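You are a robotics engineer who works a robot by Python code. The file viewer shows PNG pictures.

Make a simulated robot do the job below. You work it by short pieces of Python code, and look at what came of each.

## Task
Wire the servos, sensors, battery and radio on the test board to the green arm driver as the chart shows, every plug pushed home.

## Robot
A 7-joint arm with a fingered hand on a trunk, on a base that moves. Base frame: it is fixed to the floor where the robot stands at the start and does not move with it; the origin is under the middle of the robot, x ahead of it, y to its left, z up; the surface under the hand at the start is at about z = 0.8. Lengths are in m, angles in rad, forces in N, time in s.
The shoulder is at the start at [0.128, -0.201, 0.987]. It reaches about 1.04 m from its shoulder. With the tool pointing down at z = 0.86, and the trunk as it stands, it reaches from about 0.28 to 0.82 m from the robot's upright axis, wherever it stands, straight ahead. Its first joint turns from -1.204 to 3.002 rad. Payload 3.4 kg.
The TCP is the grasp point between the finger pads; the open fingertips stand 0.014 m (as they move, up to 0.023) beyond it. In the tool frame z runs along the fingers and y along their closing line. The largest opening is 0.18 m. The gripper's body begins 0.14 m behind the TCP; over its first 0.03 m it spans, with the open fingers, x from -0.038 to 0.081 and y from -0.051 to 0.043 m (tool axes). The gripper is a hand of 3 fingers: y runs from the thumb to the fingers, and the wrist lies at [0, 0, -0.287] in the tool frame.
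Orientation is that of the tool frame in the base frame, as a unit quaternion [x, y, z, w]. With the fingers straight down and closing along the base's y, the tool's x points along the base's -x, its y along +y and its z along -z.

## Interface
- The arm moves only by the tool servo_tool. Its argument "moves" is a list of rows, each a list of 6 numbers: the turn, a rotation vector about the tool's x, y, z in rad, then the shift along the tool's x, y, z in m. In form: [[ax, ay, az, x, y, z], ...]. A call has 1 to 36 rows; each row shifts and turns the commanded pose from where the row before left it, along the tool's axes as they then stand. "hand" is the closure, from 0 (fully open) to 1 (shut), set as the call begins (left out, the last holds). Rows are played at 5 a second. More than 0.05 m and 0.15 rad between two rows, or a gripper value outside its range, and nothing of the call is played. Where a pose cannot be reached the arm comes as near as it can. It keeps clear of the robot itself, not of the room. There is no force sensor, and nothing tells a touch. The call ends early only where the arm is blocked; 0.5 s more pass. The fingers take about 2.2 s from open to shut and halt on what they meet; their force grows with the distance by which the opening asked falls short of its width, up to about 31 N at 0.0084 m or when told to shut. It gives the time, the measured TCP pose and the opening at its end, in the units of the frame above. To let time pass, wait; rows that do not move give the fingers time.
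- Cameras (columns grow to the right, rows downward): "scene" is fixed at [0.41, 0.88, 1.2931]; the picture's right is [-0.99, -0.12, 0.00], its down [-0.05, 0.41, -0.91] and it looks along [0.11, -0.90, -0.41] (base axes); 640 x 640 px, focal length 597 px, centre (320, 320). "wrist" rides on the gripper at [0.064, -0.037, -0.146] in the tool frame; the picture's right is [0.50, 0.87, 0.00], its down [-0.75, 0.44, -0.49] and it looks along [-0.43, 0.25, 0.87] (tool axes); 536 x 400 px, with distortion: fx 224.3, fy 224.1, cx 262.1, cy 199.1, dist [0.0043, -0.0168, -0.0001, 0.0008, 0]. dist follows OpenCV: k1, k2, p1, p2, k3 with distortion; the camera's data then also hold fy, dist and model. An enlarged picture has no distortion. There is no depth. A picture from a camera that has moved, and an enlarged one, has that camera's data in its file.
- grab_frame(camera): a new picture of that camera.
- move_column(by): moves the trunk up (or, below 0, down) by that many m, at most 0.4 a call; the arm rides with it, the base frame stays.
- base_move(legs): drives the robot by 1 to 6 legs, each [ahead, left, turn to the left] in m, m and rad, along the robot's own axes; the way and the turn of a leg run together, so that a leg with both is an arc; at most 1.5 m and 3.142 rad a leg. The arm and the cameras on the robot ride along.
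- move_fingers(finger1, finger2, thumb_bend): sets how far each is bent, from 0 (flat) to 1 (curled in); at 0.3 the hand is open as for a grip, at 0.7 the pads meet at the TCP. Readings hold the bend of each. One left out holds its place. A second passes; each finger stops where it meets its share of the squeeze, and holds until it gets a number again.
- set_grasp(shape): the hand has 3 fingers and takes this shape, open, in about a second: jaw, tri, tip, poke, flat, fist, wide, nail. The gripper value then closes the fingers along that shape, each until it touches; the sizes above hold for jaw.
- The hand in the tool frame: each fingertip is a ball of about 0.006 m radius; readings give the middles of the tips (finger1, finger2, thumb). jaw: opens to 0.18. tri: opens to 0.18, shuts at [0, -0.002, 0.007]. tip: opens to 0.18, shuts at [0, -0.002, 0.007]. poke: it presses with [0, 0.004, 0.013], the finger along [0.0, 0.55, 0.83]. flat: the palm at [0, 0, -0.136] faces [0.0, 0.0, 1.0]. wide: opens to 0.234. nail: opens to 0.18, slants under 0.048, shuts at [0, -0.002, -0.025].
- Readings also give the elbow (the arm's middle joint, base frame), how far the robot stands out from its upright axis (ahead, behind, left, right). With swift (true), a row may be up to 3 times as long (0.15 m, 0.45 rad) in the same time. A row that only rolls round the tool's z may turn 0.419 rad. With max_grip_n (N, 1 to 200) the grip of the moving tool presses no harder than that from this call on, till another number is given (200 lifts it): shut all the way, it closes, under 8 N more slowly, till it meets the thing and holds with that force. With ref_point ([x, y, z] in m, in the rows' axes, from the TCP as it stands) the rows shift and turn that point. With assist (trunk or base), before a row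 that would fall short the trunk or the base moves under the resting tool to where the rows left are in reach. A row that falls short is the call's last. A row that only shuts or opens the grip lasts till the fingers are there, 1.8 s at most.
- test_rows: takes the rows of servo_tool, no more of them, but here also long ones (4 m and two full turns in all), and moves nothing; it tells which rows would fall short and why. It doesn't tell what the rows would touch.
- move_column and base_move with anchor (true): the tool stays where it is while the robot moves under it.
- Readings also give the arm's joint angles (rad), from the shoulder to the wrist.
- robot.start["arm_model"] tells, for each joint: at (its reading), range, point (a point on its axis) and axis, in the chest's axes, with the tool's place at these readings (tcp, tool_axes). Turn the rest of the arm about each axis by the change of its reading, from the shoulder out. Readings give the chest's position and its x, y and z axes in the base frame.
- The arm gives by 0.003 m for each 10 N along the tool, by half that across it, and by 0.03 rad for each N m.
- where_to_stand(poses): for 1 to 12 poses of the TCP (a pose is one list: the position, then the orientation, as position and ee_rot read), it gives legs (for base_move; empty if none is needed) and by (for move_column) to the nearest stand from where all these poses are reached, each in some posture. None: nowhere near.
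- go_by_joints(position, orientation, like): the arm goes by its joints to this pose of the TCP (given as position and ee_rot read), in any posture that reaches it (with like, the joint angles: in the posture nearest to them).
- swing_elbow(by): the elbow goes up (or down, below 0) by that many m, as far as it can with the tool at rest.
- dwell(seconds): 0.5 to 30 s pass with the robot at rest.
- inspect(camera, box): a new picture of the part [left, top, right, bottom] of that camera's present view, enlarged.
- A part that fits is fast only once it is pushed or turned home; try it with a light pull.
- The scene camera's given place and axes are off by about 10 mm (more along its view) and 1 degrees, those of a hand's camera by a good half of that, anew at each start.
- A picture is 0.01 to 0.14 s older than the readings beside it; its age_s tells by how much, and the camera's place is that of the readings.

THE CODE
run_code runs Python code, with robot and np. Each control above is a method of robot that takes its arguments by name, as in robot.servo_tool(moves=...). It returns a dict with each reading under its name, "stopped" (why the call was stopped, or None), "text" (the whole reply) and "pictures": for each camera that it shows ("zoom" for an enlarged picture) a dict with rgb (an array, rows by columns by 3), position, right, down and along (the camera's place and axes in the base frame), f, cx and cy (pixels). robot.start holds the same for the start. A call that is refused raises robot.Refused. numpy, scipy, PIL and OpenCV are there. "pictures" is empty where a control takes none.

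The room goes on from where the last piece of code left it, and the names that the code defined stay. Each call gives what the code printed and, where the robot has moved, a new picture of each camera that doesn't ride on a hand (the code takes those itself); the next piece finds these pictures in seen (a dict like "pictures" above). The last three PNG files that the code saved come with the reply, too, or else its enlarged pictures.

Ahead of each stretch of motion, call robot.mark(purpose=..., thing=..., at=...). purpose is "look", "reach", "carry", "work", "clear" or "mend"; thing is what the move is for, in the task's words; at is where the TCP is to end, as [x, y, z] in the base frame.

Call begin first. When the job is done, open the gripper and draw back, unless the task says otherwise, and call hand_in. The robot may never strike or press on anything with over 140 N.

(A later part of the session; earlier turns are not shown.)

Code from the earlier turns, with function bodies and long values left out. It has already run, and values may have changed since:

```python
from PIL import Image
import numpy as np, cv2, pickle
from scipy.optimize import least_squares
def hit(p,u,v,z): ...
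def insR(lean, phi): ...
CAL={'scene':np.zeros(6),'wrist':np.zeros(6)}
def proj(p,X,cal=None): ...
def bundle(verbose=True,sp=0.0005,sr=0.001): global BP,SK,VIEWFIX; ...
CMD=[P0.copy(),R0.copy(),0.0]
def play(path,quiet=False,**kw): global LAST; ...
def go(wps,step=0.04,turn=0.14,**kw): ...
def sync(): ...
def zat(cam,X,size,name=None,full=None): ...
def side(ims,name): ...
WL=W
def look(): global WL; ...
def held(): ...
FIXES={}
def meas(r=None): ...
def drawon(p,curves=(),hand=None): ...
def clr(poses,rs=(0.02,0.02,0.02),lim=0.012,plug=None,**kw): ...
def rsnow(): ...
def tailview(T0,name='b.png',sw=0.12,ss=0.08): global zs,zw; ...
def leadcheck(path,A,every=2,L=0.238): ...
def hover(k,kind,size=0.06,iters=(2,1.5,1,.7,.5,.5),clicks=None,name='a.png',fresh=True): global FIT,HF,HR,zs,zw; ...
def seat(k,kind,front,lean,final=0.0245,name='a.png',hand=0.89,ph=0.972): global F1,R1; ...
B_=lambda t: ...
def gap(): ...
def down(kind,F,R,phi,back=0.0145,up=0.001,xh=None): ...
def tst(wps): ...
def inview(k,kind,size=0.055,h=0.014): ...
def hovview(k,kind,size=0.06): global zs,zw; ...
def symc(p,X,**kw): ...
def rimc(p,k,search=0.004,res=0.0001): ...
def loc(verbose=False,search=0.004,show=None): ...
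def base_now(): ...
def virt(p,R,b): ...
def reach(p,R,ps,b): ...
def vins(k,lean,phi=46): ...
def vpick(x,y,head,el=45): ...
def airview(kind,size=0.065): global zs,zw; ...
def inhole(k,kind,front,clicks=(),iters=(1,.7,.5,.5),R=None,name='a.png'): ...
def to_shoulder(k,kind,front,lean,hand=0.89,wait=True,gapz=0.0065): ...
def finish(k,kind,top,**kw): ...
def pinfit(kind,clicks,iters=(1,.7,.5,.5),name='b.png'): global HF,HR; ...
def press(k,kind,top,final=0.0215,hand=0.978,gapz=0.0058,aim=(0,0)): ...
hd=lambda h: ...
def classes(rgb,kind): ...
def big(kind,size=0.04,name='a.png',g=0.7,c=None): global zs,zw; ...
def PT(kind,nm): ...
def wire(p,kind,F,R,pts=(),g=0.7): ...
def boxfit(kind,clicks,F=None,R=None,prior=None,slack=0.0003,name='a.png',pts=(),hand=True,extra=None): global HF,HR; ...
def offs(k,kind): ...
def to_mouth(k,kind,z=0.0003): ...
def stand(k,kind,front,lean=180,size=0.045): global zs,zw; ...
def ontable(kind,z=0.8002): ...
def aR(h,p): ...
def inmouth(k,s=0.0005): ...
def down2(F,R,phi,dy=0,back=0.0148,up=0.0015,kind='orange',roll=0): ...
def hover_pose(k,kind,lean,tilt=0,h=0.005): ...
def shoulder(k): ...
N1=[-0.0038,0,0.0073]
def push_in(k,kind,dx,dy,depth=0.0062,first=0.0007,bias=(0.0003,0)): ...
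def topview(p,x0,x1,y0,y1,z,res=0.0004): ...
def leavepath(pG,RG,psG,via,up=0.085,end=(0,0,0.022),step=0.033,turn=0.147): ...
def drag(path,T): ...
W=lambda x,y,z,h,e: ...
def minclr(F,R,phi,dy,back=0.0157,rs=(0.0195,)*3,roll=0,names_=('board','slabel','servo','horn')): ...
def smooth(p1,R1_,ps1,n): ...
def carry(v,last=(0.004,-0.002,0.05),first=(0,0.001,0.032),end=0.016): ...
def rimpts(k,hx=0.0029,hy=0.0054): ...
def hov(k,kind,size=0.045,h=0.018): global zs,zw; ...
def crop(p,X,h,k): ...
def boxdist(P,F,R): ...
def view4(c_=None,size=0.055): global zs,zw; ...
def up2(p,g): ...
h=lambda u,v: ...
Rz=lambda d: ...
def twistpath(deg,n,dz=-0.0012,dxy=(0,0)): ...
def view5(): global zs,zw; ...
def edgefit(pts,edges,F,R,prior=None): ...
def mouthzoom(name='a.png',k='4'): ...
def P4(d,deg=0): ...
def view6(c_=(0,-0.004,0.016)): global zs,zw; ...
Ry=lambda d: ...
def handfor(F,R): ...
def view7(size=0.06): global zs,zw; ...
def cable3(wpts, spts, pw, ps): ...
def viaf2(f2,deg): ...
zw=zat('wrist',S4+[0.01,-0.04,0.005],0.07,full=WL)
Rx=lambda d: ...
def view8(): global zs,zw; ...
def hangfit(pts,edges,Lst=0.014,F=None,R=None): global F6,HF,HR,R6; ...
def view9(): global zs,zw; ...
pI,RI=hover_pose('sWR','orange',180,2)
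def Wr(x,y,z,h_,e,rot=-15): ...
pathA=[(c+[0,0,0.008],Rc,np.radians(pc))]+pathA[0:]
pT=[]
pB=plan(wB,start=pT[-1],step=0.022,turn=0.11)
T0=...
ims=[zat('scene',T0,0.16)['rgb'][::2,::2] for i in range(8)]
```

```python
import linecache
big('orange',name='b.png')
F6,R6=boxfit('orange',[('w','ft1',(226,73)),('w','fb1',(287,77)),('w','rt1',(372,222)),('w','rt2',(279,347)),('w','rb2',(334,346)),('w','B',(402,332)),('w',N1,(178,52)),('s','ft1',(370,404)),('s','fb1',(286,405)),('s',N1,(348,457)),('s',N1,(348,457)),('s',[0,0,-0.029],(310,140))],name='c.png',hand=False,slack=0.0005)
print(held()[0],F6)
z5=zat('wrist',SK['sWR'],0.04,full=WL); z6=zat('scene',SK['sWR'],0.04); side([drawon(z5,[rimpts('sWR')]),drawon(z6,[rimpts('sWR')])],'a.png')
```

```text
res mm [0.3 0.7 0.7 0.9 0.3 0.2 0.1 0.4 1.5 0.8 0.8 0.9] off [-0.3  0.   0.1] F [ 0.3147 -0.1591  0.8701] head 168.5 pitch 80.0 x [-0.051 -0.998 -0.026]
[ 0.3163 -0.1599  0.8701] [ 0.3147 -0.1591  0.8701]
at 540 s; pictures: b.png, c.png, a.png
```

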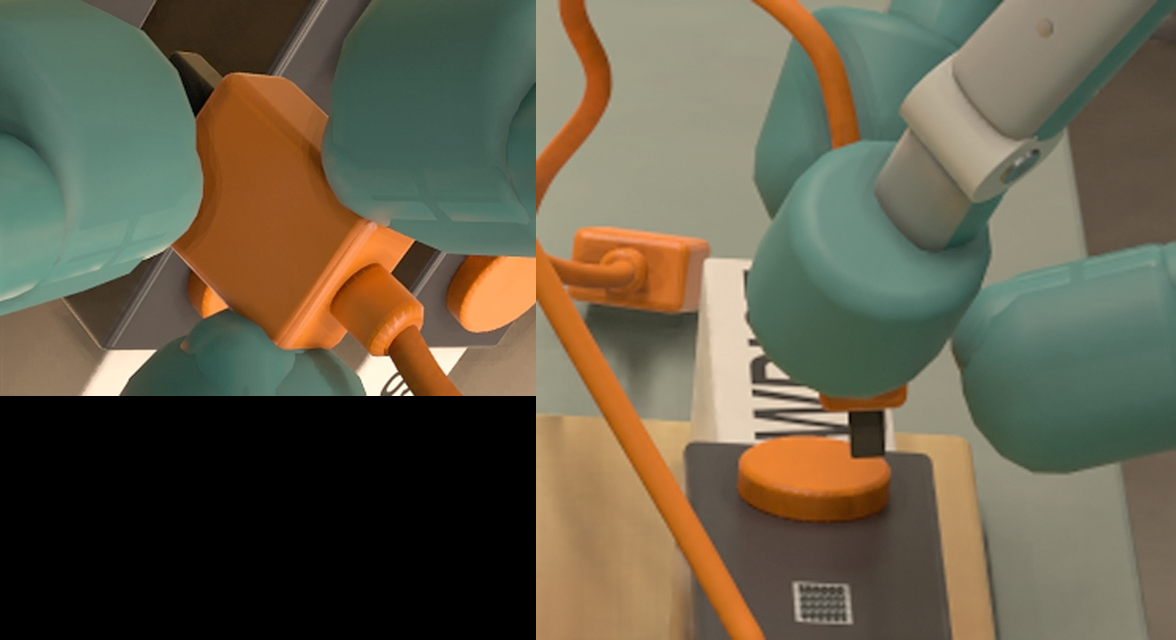

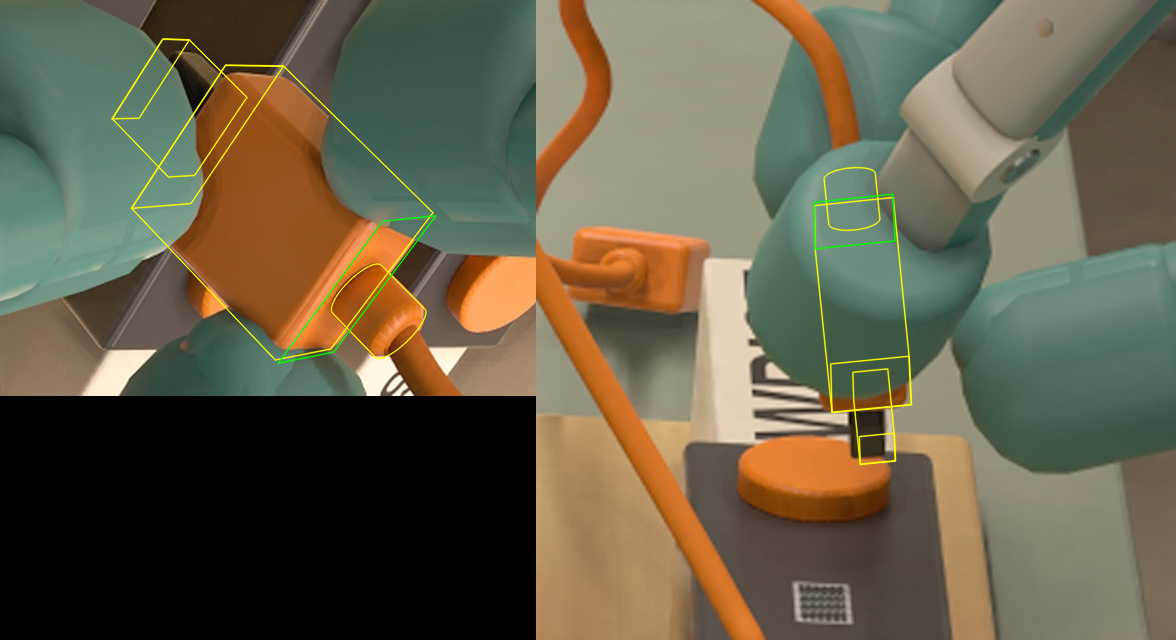

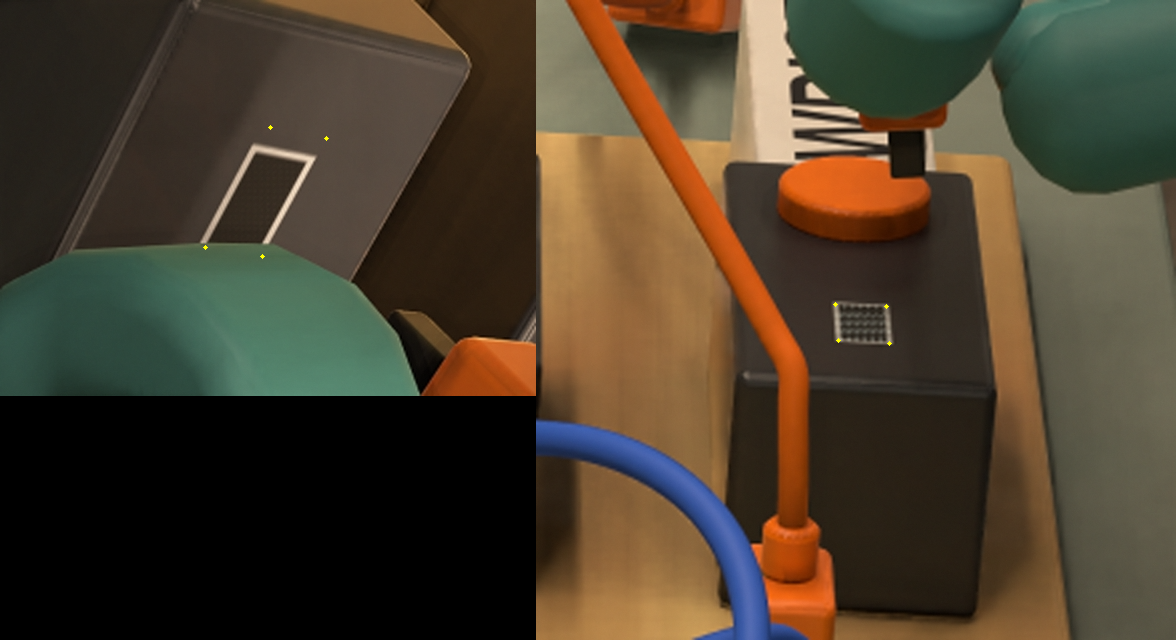

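```python
print(hit(z5,254,145,SK['sWR'][2])-rimpts('sWR')[0], hit(z5,316,156,SK['sWR'][2])-rimpts('sWR')[1], rimpts('sWR')-SK['sWR'])
print(proj(z5,rimpts('sWR')))
```

```text
[-0.0006 -0.0017  0.    ] [-0.0001 -0.0016  0.    ] [[-0.0028  0.0055  0.    ]
 [ 0.003   0.0053  0.    ]
 [ 0.0028 -0.0055  0.    ]
 [-0.003  -0.0053  0.    ]]
[[270.1421 127.0213]
 [326.6279 138.7218]
 [262.2669 256.0952]
 [205.8578 247.2322]]
at 540 s; pictures: none, as the robot has not moved
```

```python
def locpts(pts,verbose=True):
    # pts: list of (picture, world point, uv)
    def res(x):
        out=[(proj(m,X,CAL['wrist']+x)-np.array(uv))/m['f']*np.linalg.norm(X-m['position'])/0.00015 for m,X,uv in pts]
        return np.concatenate(out+[x[:3]/0.0008,x[3:]/0.0025])
    s=least_squares(res,np.zeros(6),x_scale=0.001); FIXES[tuple(np.round(pts[0][0]['position'],4))]=s.x
    print('fix',np.round(s.x*1e3,1),np.round(s.fun[:-6]*.15,2),'true err',np.round((meas()[0]-CMD[0])*1e3,1))
Q=rimpts('sWR',0.0032,0.0057)
locpts([(z5,Q[0],(253,144)),(z5,Q[1],(317,156))])
F6,R6=boxfit('orange',[('w','ft1',(226,72)),('w','fb1',(287,77)),('w','rt2',(279,349)),('w','rb2',(334,348)),('w','B',(402,332)),('w',N1,(178,52)),('s','ft1',(371,407)),('s','fb1',(285,408)),('s',N1,(349,457)),('s',N1,(349,457)),('s',[0,0,-0.029],(310,140))],name='c.png',hand=False,slack=0.0005)
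print(held()[0],F6,PT('orange','ft1'),N1)
```

```text
fix [ 0.8 -1.1 -0.2  2.   1.5  0.5] [ 0.07 -0.04 -0.04  0.01] true err [-1.   0.9  0.4]
res mm [0.6 0.6 0.7 0.5 0.2 0.2 0.5 1.6 0.6 0.6 1.1] off [-0.2 -0.1  0.4] F [ 0.3143 -0.1569  0.8706] head 171.1 pitch 79.2 x [-0.111 -0.994 -0.008]
[ 0.317  -0.1582  0.8699] [ 0.3143 -0.1569  0.8706] [-0.0076500000000000005, 0.00415, -0.00035] [-0.0038, 0, 0.0073]
at 540 s; pictures: c.png
```

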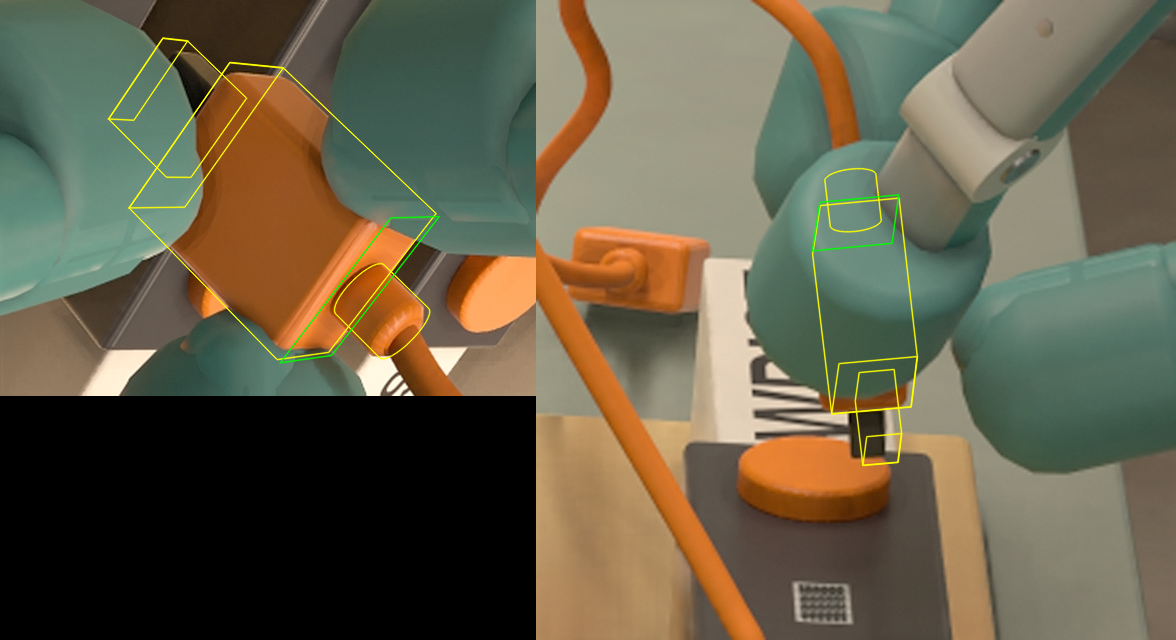

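```python
F6,R6=boxfit('orange',[('w','ft1',(226,72)),('w','fb1',(287,77)),('w','rt2',(279,349)),('w','rb2',(334,348)),('w','rt1',(372,222)),('w','B',(402,332)),('w',N1,(178,52)),('s','ft1',(369,407)),('s','fb1',(287,408)),('s',N1,(331,457)),('s',N1,(331,457)),('s',[0,0,-0.029],(310,140))],name='c.png',hand=True,slack=0.0005)
offs('sWR','orange')
```

```text
res mm [0.1 0.5 0.8 0.  0.3 0.3 0.2 0.6 0.5 0.1 0.1 1. ] off [ 0.1 -0.2  0.6] F [ 0.3155 -0.1574  0.8701] head 170.2 pitch 82.2 x [-0.023 -0.999 -0.02 ]
phi 48.6 skew 2.8 pinch side/up/back [ 0.2  2.5 16.3] x axis [-1.   -0.    0.07]
roll -5.4
tip [-3.3  1.8 20. ] top leans [ 7.7 -1.3] yaw 0.0
at 540 s; pictures: c.png
```

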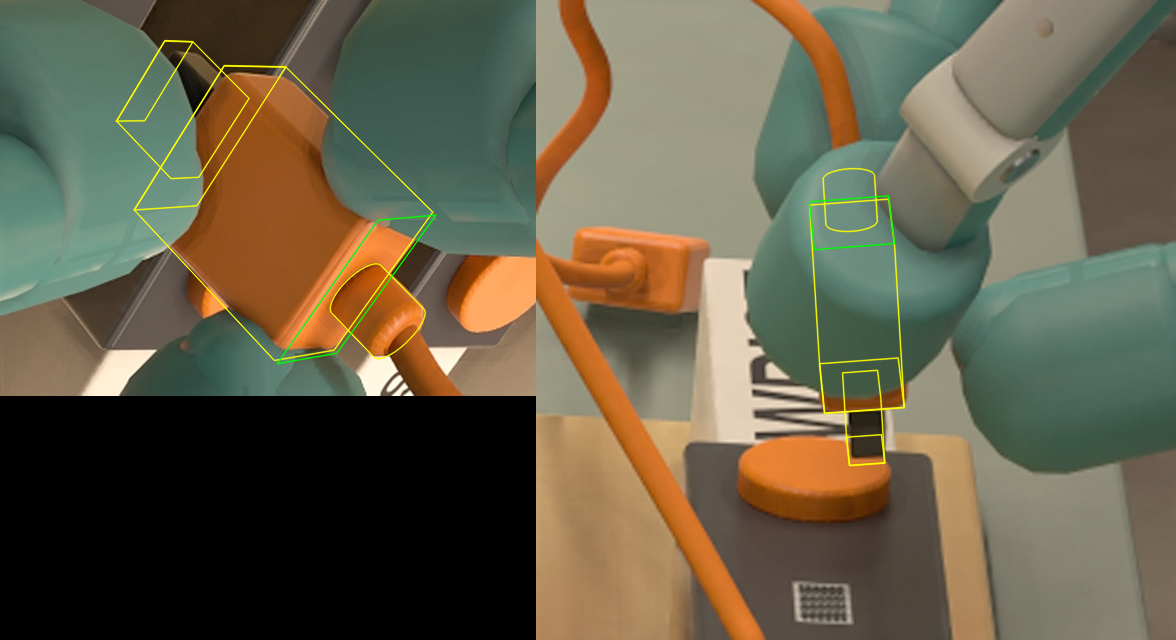

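```python
sync(); pI,RI=hover_pose('sWR','orange',180,2); print(pI,clr([(pI-[0,0,0.008],RI)],rs=rsnow()))
go([(pI,RI)],step=0.008); loc(verbose=True); hov('sWR','orange')
z5=zat('wrist',SK['sWR'],0.04,full=WL); Image.fromarray(drawon(z5,[rimpts('sWR',0.0032,0.0057)])).save('c.png')
```

```text
[ 0.3059 -0.1581  0.8746] {'servo': (4.0, 'f2.0', 0)}
t 541.6 stop None p [ 0.3064 -0.1584  0.8742] err mm [ 0.5 -0.3 -0.4] (read [-0.2 -1.2 -0.6] ) mrad [ 3.4 -0.4 -1.6] q [ 2.65  0.07 -1.64  2.26 -1.44  1.84 -0.62]
   bend [0.66, 0.67, 0.67] tips [[12.7, 5.0, 9.2], [-11.7, 4.9, 9.4], [0.2, -13.6, 5.9]]
{'sWR': (np.float64(0.37), np.float64(-0.01), np.float64(5.4)), '1': (np.float64(0.97), np.float64(0.56), np.float64(0.1)), '2': (np.float64(0.22), np.float64(-0.06), np.float64(3.0))}
fix [ 0.1 -0.7 -0.3  2.   0.5 -0.6] {'1': 0.02}
  n 1 true err mm [ 0.5  0.6 -0.9] front above [ 0.7  0.7 12.1]
tip [0.5 0.8 4.1] top leans [ 2.  -0.2] yaw 0.0
at 542 s; pictures: scene, a.png, b.png, c.png
```

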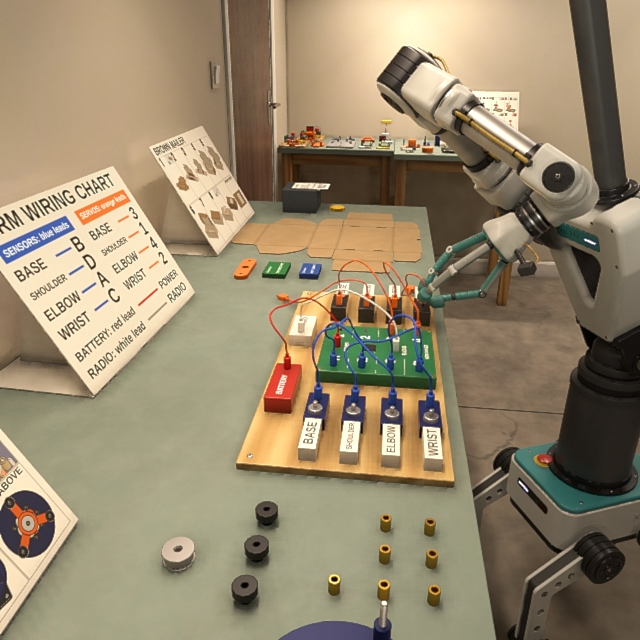

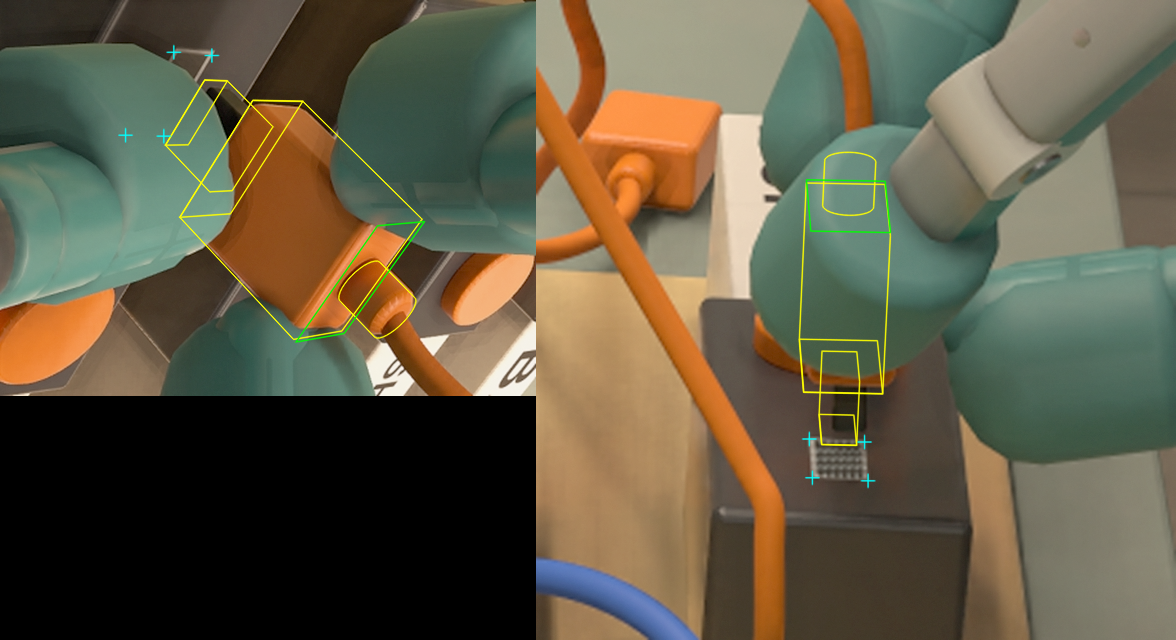

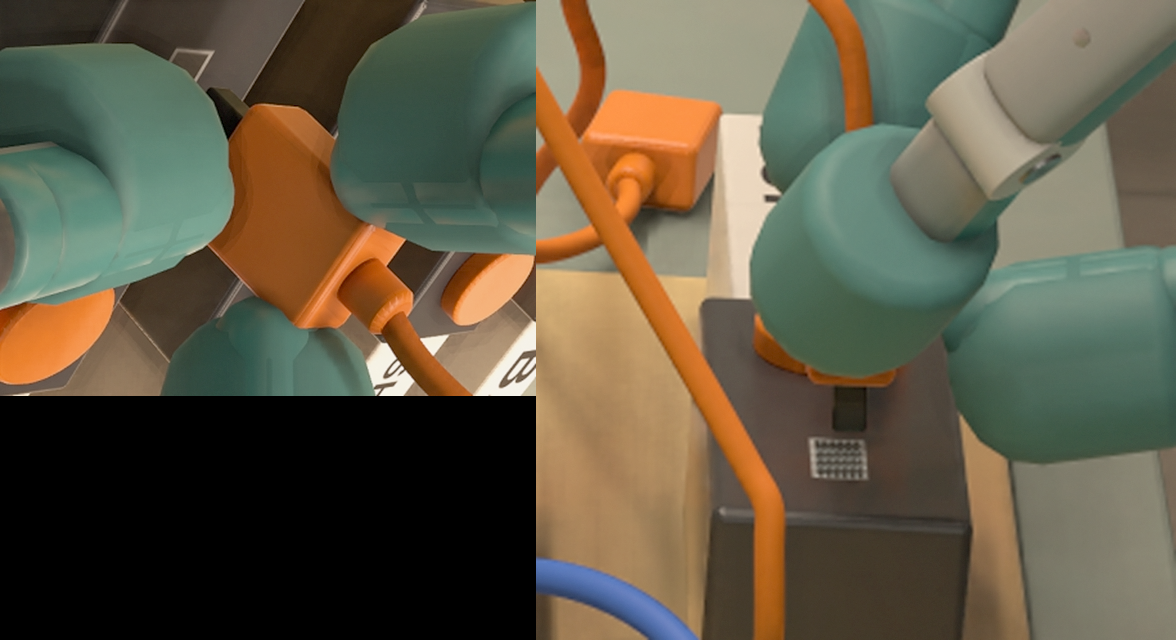

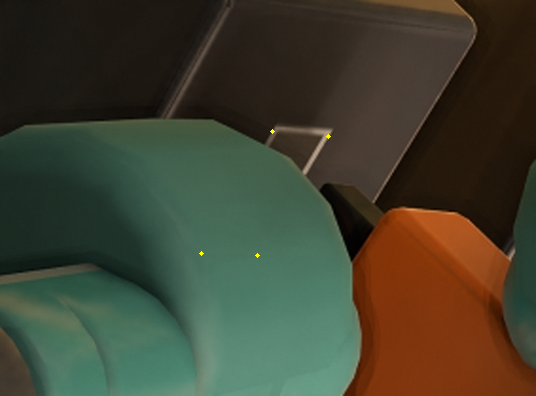

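```python
Q=rimpts('sWR',0.0032,0.0057)
locpts([(z5,Q[0],(276,125)),(z5,Q[1],(333,128))])
F6,R6=boxfit('orange',[('w','ft1',(255,103)),('w','fb1',(303,106)),('w','rt2',(299,329)),('w','rb2',(344,327)),('w','rt1',(374,223)),('w','B',(397,318)),('w',N1,(211,88)),('s','ft1',(353,384)),('s','fb1',(275,382)),('s',N1,(313,431)),('s',N1,(313,431)),('s',[0,0,-0.029],(322,128))],name='c.png',hand=True,slack=0.0005)
offs('sWR','orange')
```

```text
fix [-0.1 -0.4 -0.1  0.6 -0.3  0.1] [ 0.03 -0.08 -0.04  0.06] true err [ 0.4  0.  -0.8]
res mm [0.1 0.4 0.7 0.2 0.3 0.3 0.4 0.2 0.4 0.1 0.1 0. ] off [-0.  -0.1  0.3] F [ 0.3175 -0.1585  0.8549] head -173.7 pitch 87.3 x [-0.032 -0.999  0.006]
phi 49.1 skew 2.3 pinch side/up/back [-0.2  1.7 15.8] x axis [-1.   -0.    0.06]
roll -4.5
tip [-0.6  0.4  4.7] top leans [2.5 0.3] yaw -0.5
at 542 s; pictures: c.png
```

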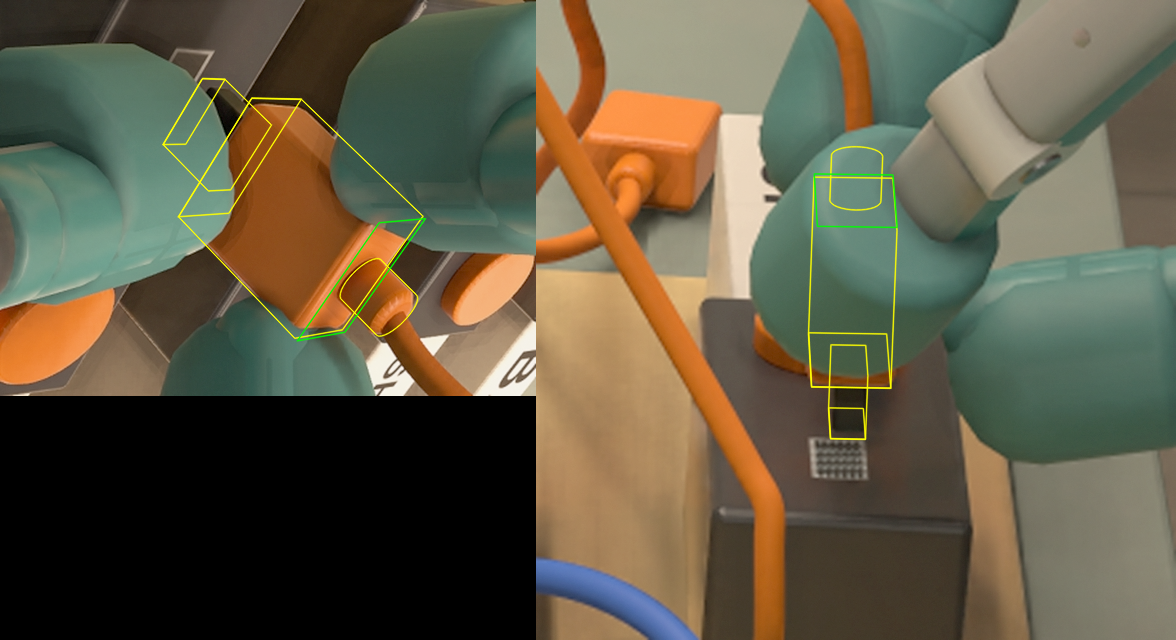

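```python
robot.mark(purpose='work',thing='orange plug into the WRIST servo',at=(SK['sWR']+[0,0,0.033]).tolist())
to_mouth('sWR','orange',z=0.0)
```

```text
t 542.5 stop None p [ 0.3062 -0.1589  0.87  ] err mm [-0.7 -0.3  0.9] (read [-1.1 -0.3  0.6] ) mrad [-3.2  0.1  1.1] q [ 2.64  0.06 -1.66  2.26 -1.45  1.83 -0.61]
   bend [0.66, 0.67, 0.67] tips [[12.7, 5.0, 9.2], [-11.7, 4.9, 9.4], [0.2, -13.6, 5.9]]
  n 1 true err mm [-0.7  0.2  0.7] front above [-0.4  0.2  8.7]
tip [-0.7  0.1  0.7] top leans [2.6 0.5] yaw -0.4
at 543 s; pictures: scene, a.png, b.png
```

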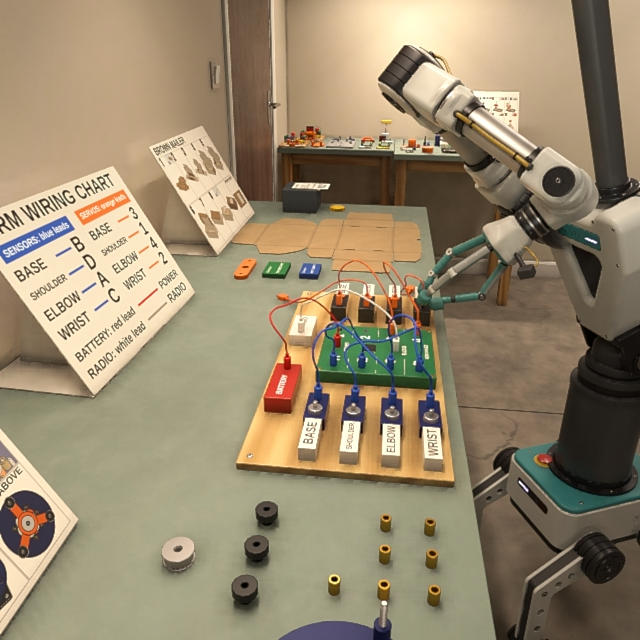

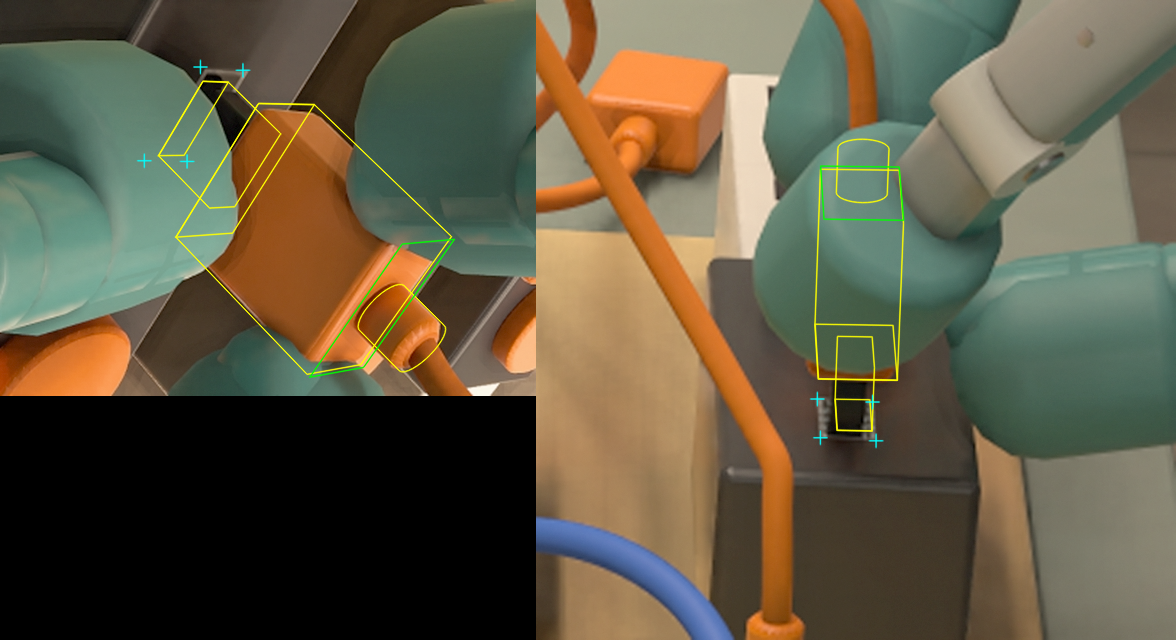

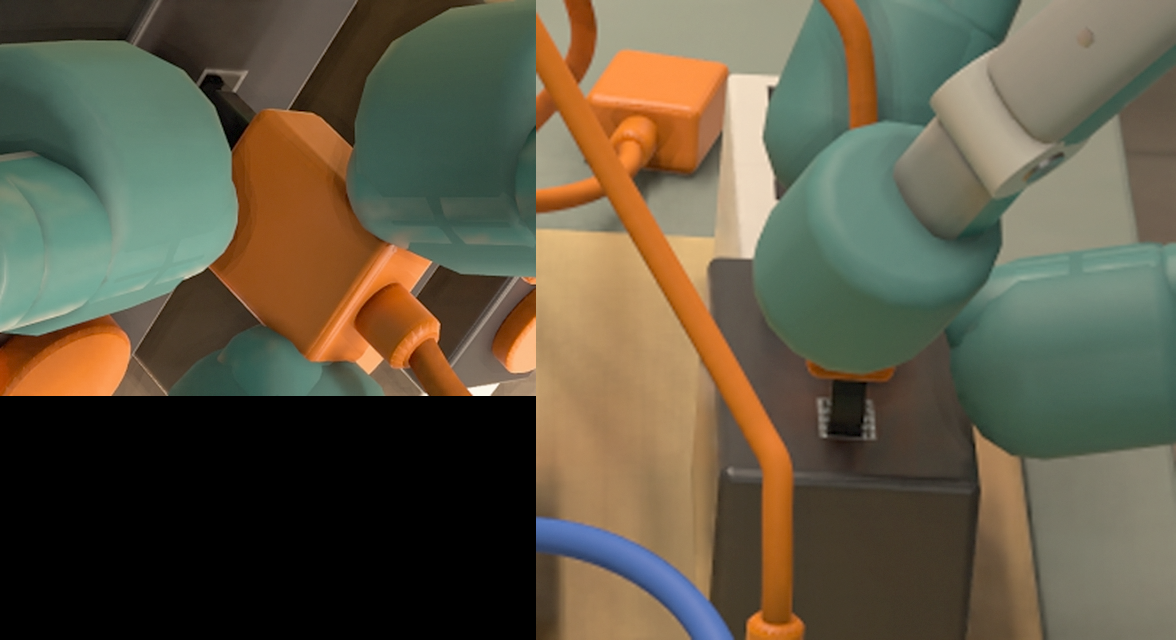

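```python
push_in('sWR','orange',0.0002,0.0,depth=0.0063,first=0.0007,bias=(0.0002,0))
```

```text
t 543.7 stop None p [ 0.3057 -0.1589  0.8651] err mm [-1.6 -0.3  2.3] (read [-1.3 -0.1  1.5] ) mrad [-0.6 -4.   0.1] q [ 2.64  0.05 -1.67  2.27 -1.46  1.82 -0.6 ]
   bend [0.66, 0.66, 0.67] tips [[12.7, 7.4, 9.5], [-11.7, 6.4, 11.1], [0.2, -13.6, 5.9]]
  n 1 true err mm [-1.8  0.6  1.5] front above [-1.   0.7  3.2]
tip [-1.3  0.6 -4.8] top leans [2.4 0.3] yaw -0.4
0.024472842090774823
at 544 s; pictures: scene, a.png, b.png
```

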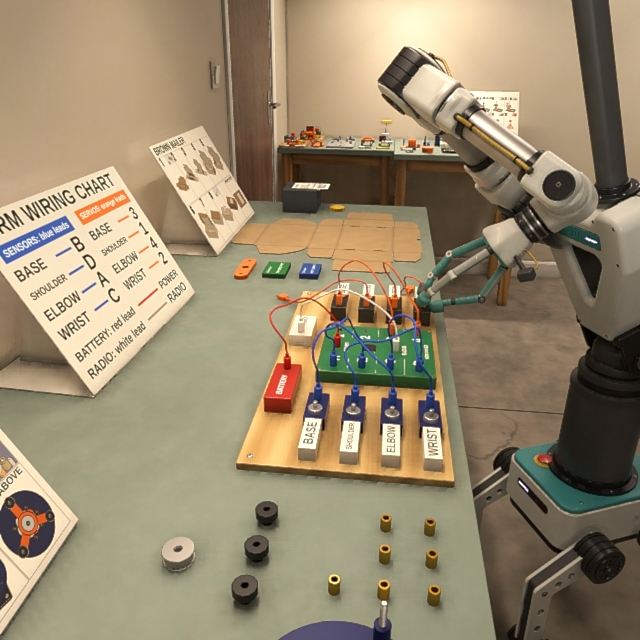

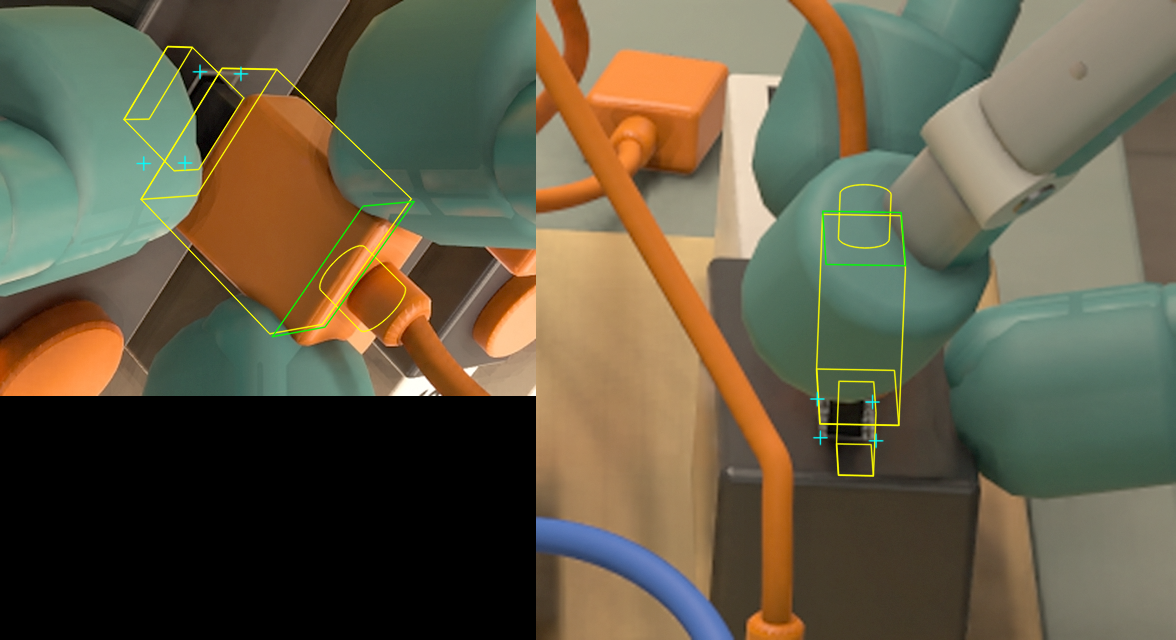

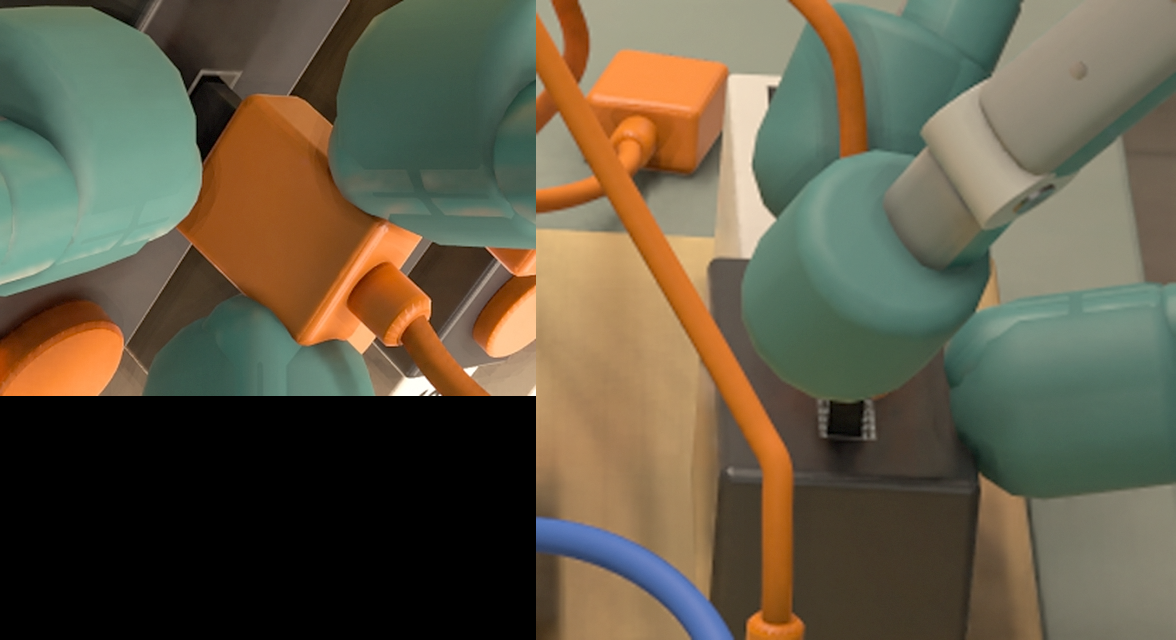

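```python
Fs=SK['sWR']+[0,0,0.0055]
F6,R6=boxfit('orange',[('w','ft1',(249,93)),('w','fb1',(300,96)),('w','ft2',(170,218)),('w','rt1',(385,217)),('w','rt2',(297,343)),('w','rb2',(346,338)),('w','B',(412,326)),('s','B',(317,160))],F=Fs,R=held()[1],prior=inmouth('sWR',0.0004),name='c.png')
offs('sWR','orange'); print((F6-SK['sWR'])*1e3)
for lean in (180,165,150):
    Rv=insR(lean,0); print(lean,clr([(SK['sWR']+[0,0,0.04],Rv)],rs=(0.0185,)*3,lim=0.015),clr([(SK['sWR']+[0,0,0.032],Rv)],rs=(0.008,)*3,lim=0.015))
if F6[2]-SK['sWR'][2]<0.0063:
    to_shoulder('sWR','orange',0.0068,165,hand=0.865); loc(); Fs,Rs=stand('sWR','orange',0.006,180)
```

```text
res mm [0.2 0.3 0.  0.5 0.6 0.3 0.4 0.9] off [ 0.2 -0.2  0.7] F [ 0.3182 -0.1588  0.8482] head -143.7 pitch 87.1 x [-0.067 -0.997  0.031]
phi 48.8 skew 0.9 pinch side/up/back [-0.   1.  13.7] x axis [-1.   -0.01  0.02]
roll -1.2
tip [ 0.2 -0.1 -1.9] top leans [2.2 1.6] yaw -2.5
[0.4571 0.2468 5.7624]
180 {} {}
165 {} {}
150 {} {}
t 545.9 stop None p [ 0.3157 -0.1605  0.8847] err mm [-2.  -1.4  2. ] (read [-1.5 -1.2  1.9] ) mrad [-2.5 -2.1 -0.9] q [ 2.35  0.58 -1.52  2.   -1.15  1.68 -1.04]
   bend [0.65, 0.65, 0.64] tips [[16.1, 9.2, 8.2], [-15.7, 9.1, 7.5], [-0.1, -18.5, 7.5]]
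no landmarks
  n 0 true err mm [-2.  -1.4  2. ] front above [-4.4 -0.1 22.2]
at 546 s; pictures: scene, c.png, a.png, b.png
```

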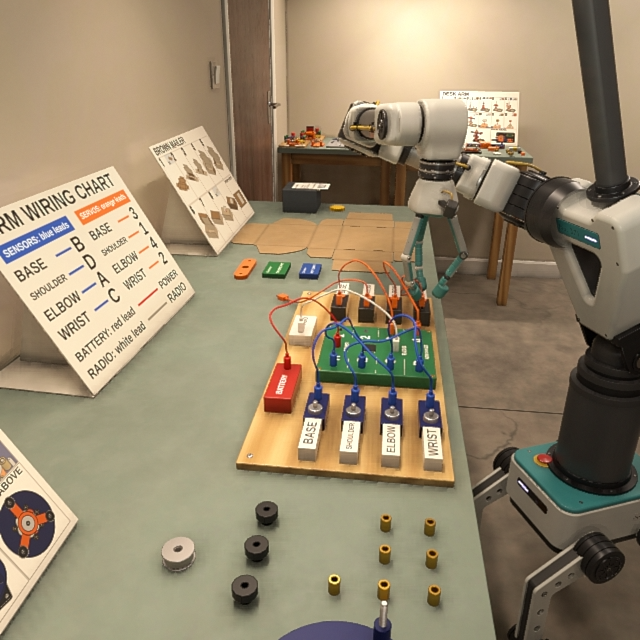

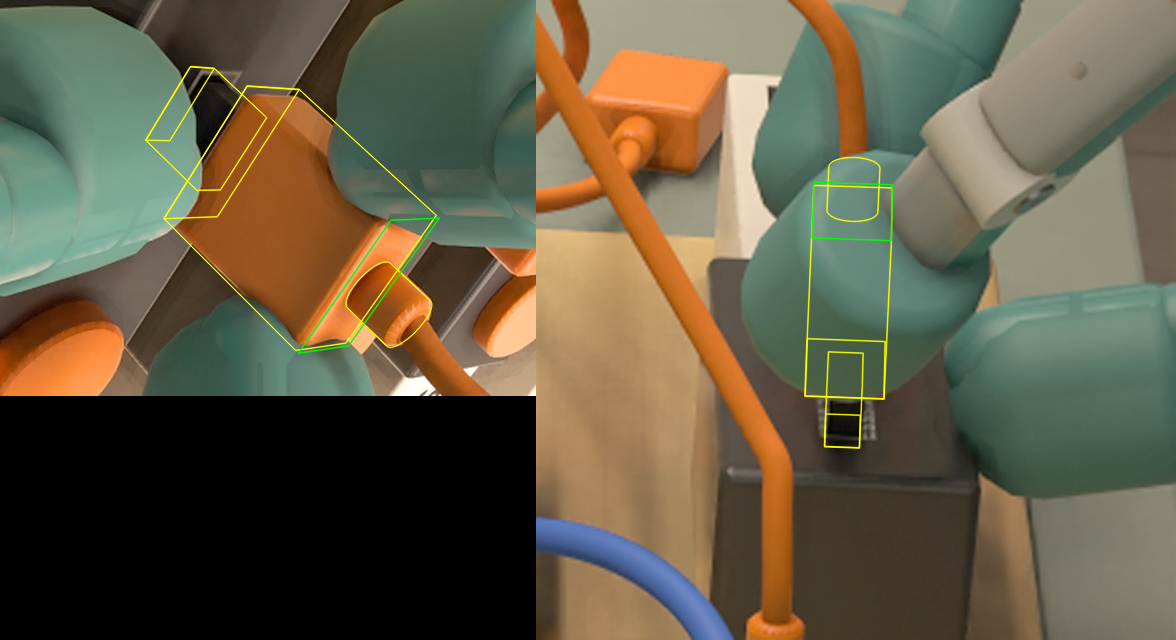

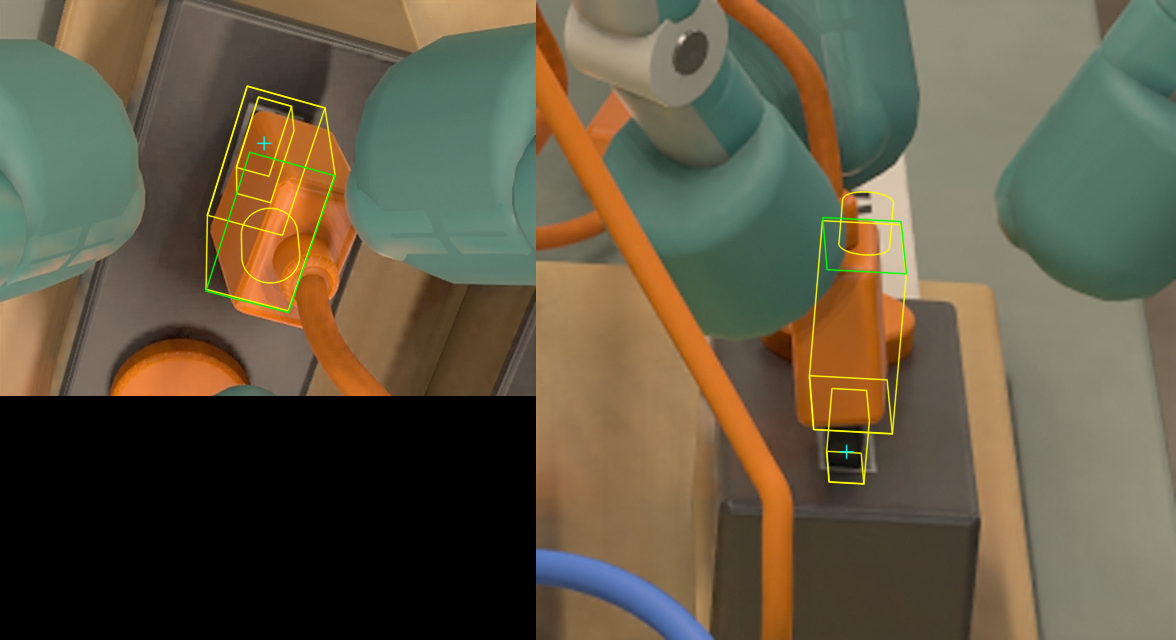

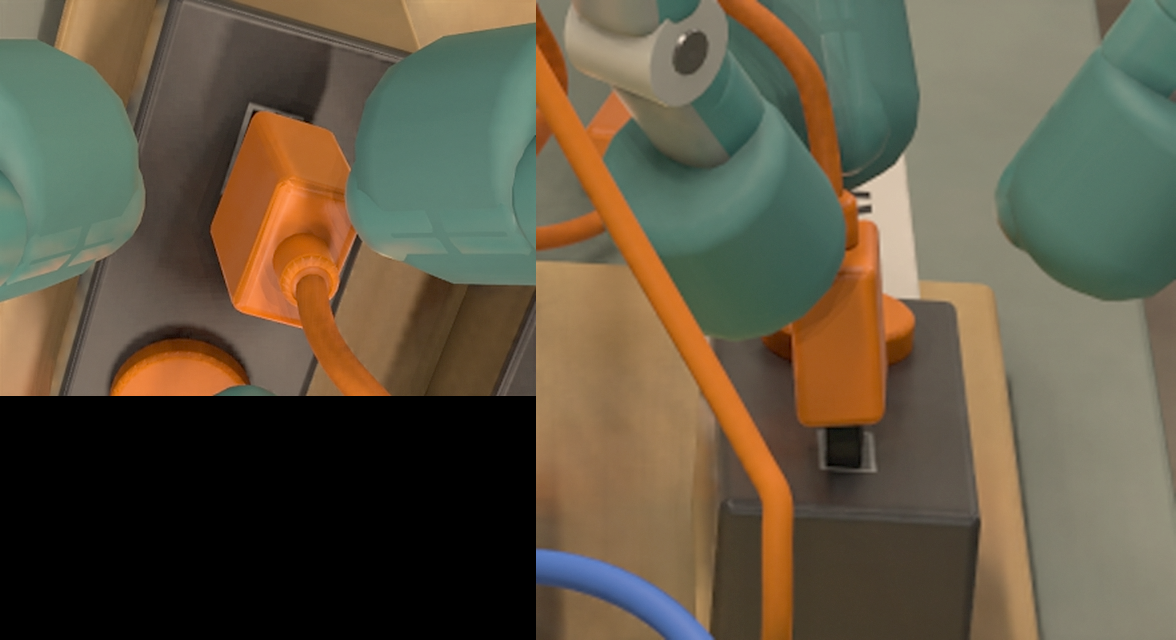

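```python
Q=rimpts('sWR',0.0032,0.0057); locpts([(zw,Q[0],(249,103)),(zw,Q[1],(306,116))])
F6,R6=boxfit('orange',[('w','ft1',(255,111)),('w','ft2',(212,232)),('w','fb1',(330,127)),('w','rt1',(285,180)),('w','rt2',(237,310)),('w','B',(312,276)),('s','ft1',(347,424)),('s','fb1',(263,424)),('s','rt2',(340,222)),('s','rt1',(339,274)),('s','B',(294,192))],F=Fs,R=Rs,prior=inmouth('sWR'),hand=False,name='b.png')
sh=shoulder('sWR')
```

```text
fix [ 0.1 -0.9 -0.   1.8  0.1  0.3] [ 0.2  -0.13 -0.2   0.1 ] true err [-2.2 -0.3  1.4]
res mm [0.4 0.3 0.3 0.3 0.1 0.5 0.3 1.  0.6 0.6 0.9] off [-0.   0.  -0.1] F [ 0.3185 -0.1594  0.8489] head -173.4 pitch 82.6 x [-0.065 -0.998  0.023]
front [ 0.7348 -0.3249  6.4285] shoulder [ 3.287  -0.0302 26.2628] tips [[10.9, 12.8, 33.5], [2.5, -17.9, 34.2], [-20.1, 4.4, 34.2]] tcp [-2.176  -0.3313 41.708 ]
at 546 s; pictures: b.png
```

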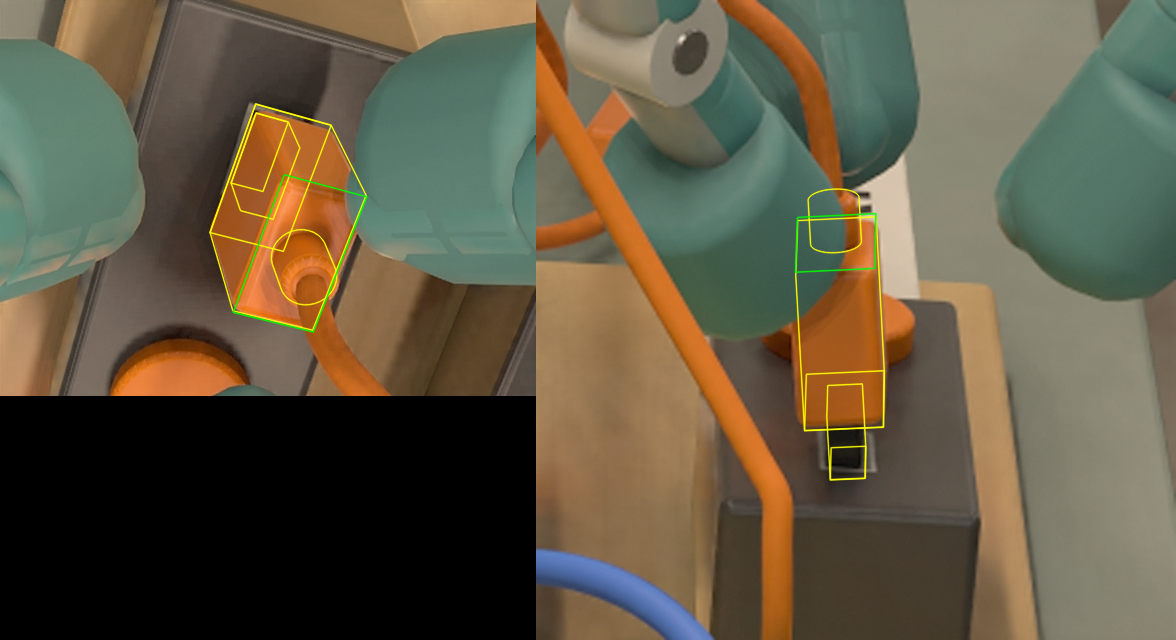

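```python
finish('sWR','orange',top=np.r_[SK['sWR'][:2]+(sh-SK['sWR'])[:2]*0.8,SK['sWR'][2]+0.0272],final=0.0225,hand=0.978,aim=(0,0),gapz=0.0062)
```

```text
t 547.8 stop None p [ 0.3188 -0.1594  0.874 ] err mm [ 1.  -0.3  9.1] (read [2.3 0.4 9.3] ) mrad [ 2.9 -7.9 -5.2] q [ 2.33  0.58 -1.52  2.01 -1.18  1.67 -1.03]
   bend [0.69, 0.69, 0.69] tips [[7.5, 3.5, 7.8], [-6.8, 5.2, 6.5], [-0.6, -5.7, 6.1]]
no landmarks
  n 0 true err mm [ 1.  -0.3  9.1] front above [-1.2  1.1 11.5]
tcp over socket [ 1.  -0.3 31.6]
at 548 s; pictures: scene, a.png, c.png
```

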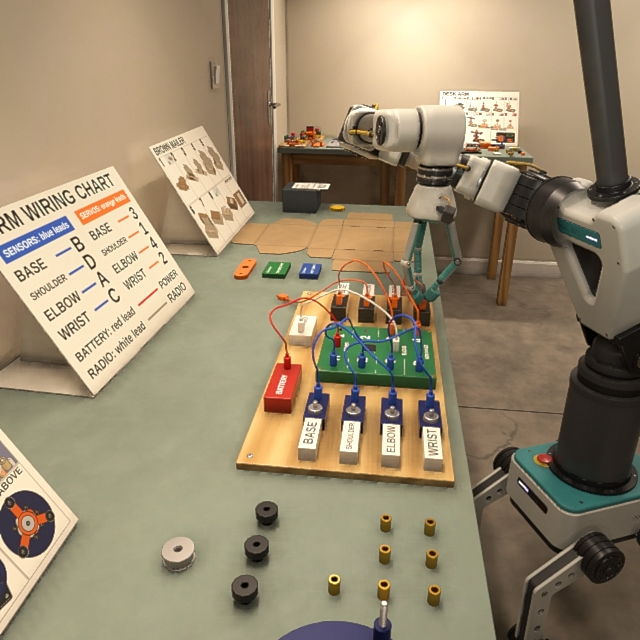

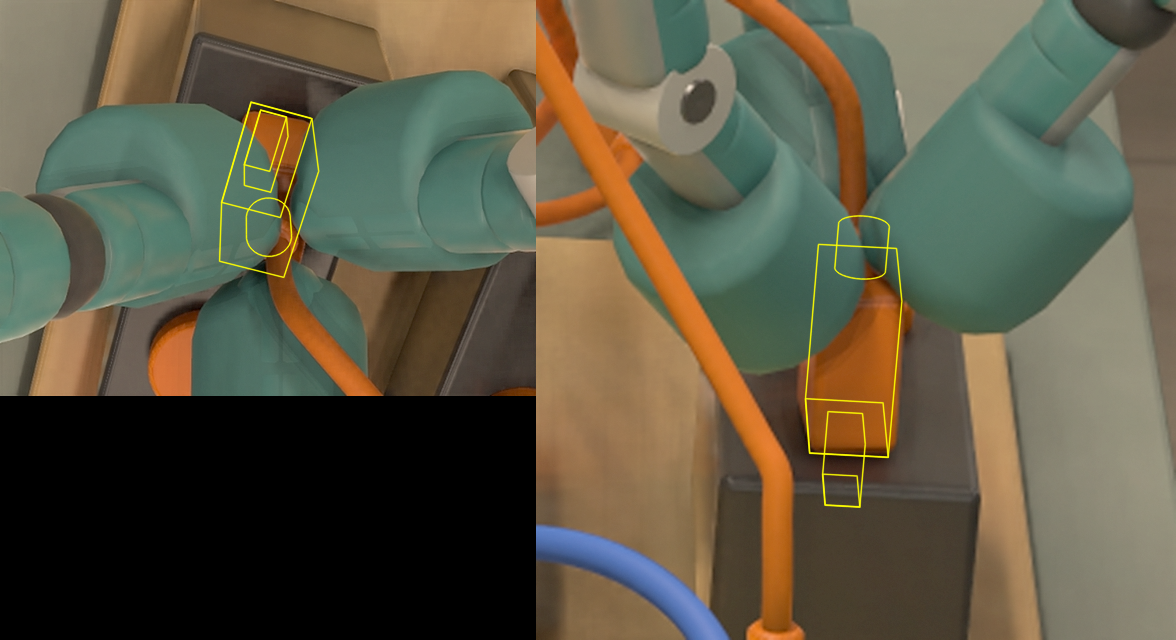

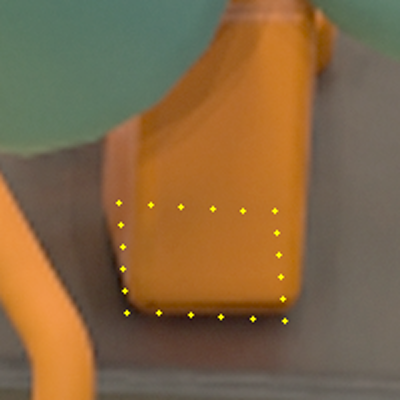

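```python
T0=np.array([0.345,-0.355,0.81]); tailview(T0,'a.png',sw=0.12,ss=0.08); Image.fromarray(cv2.resize(WL['rgb'],(1072,800),interpolation=cv2.INTER_CUBIC)).save('b.png')
```

```text
at 548 s; pictures: a.png, b.png
```

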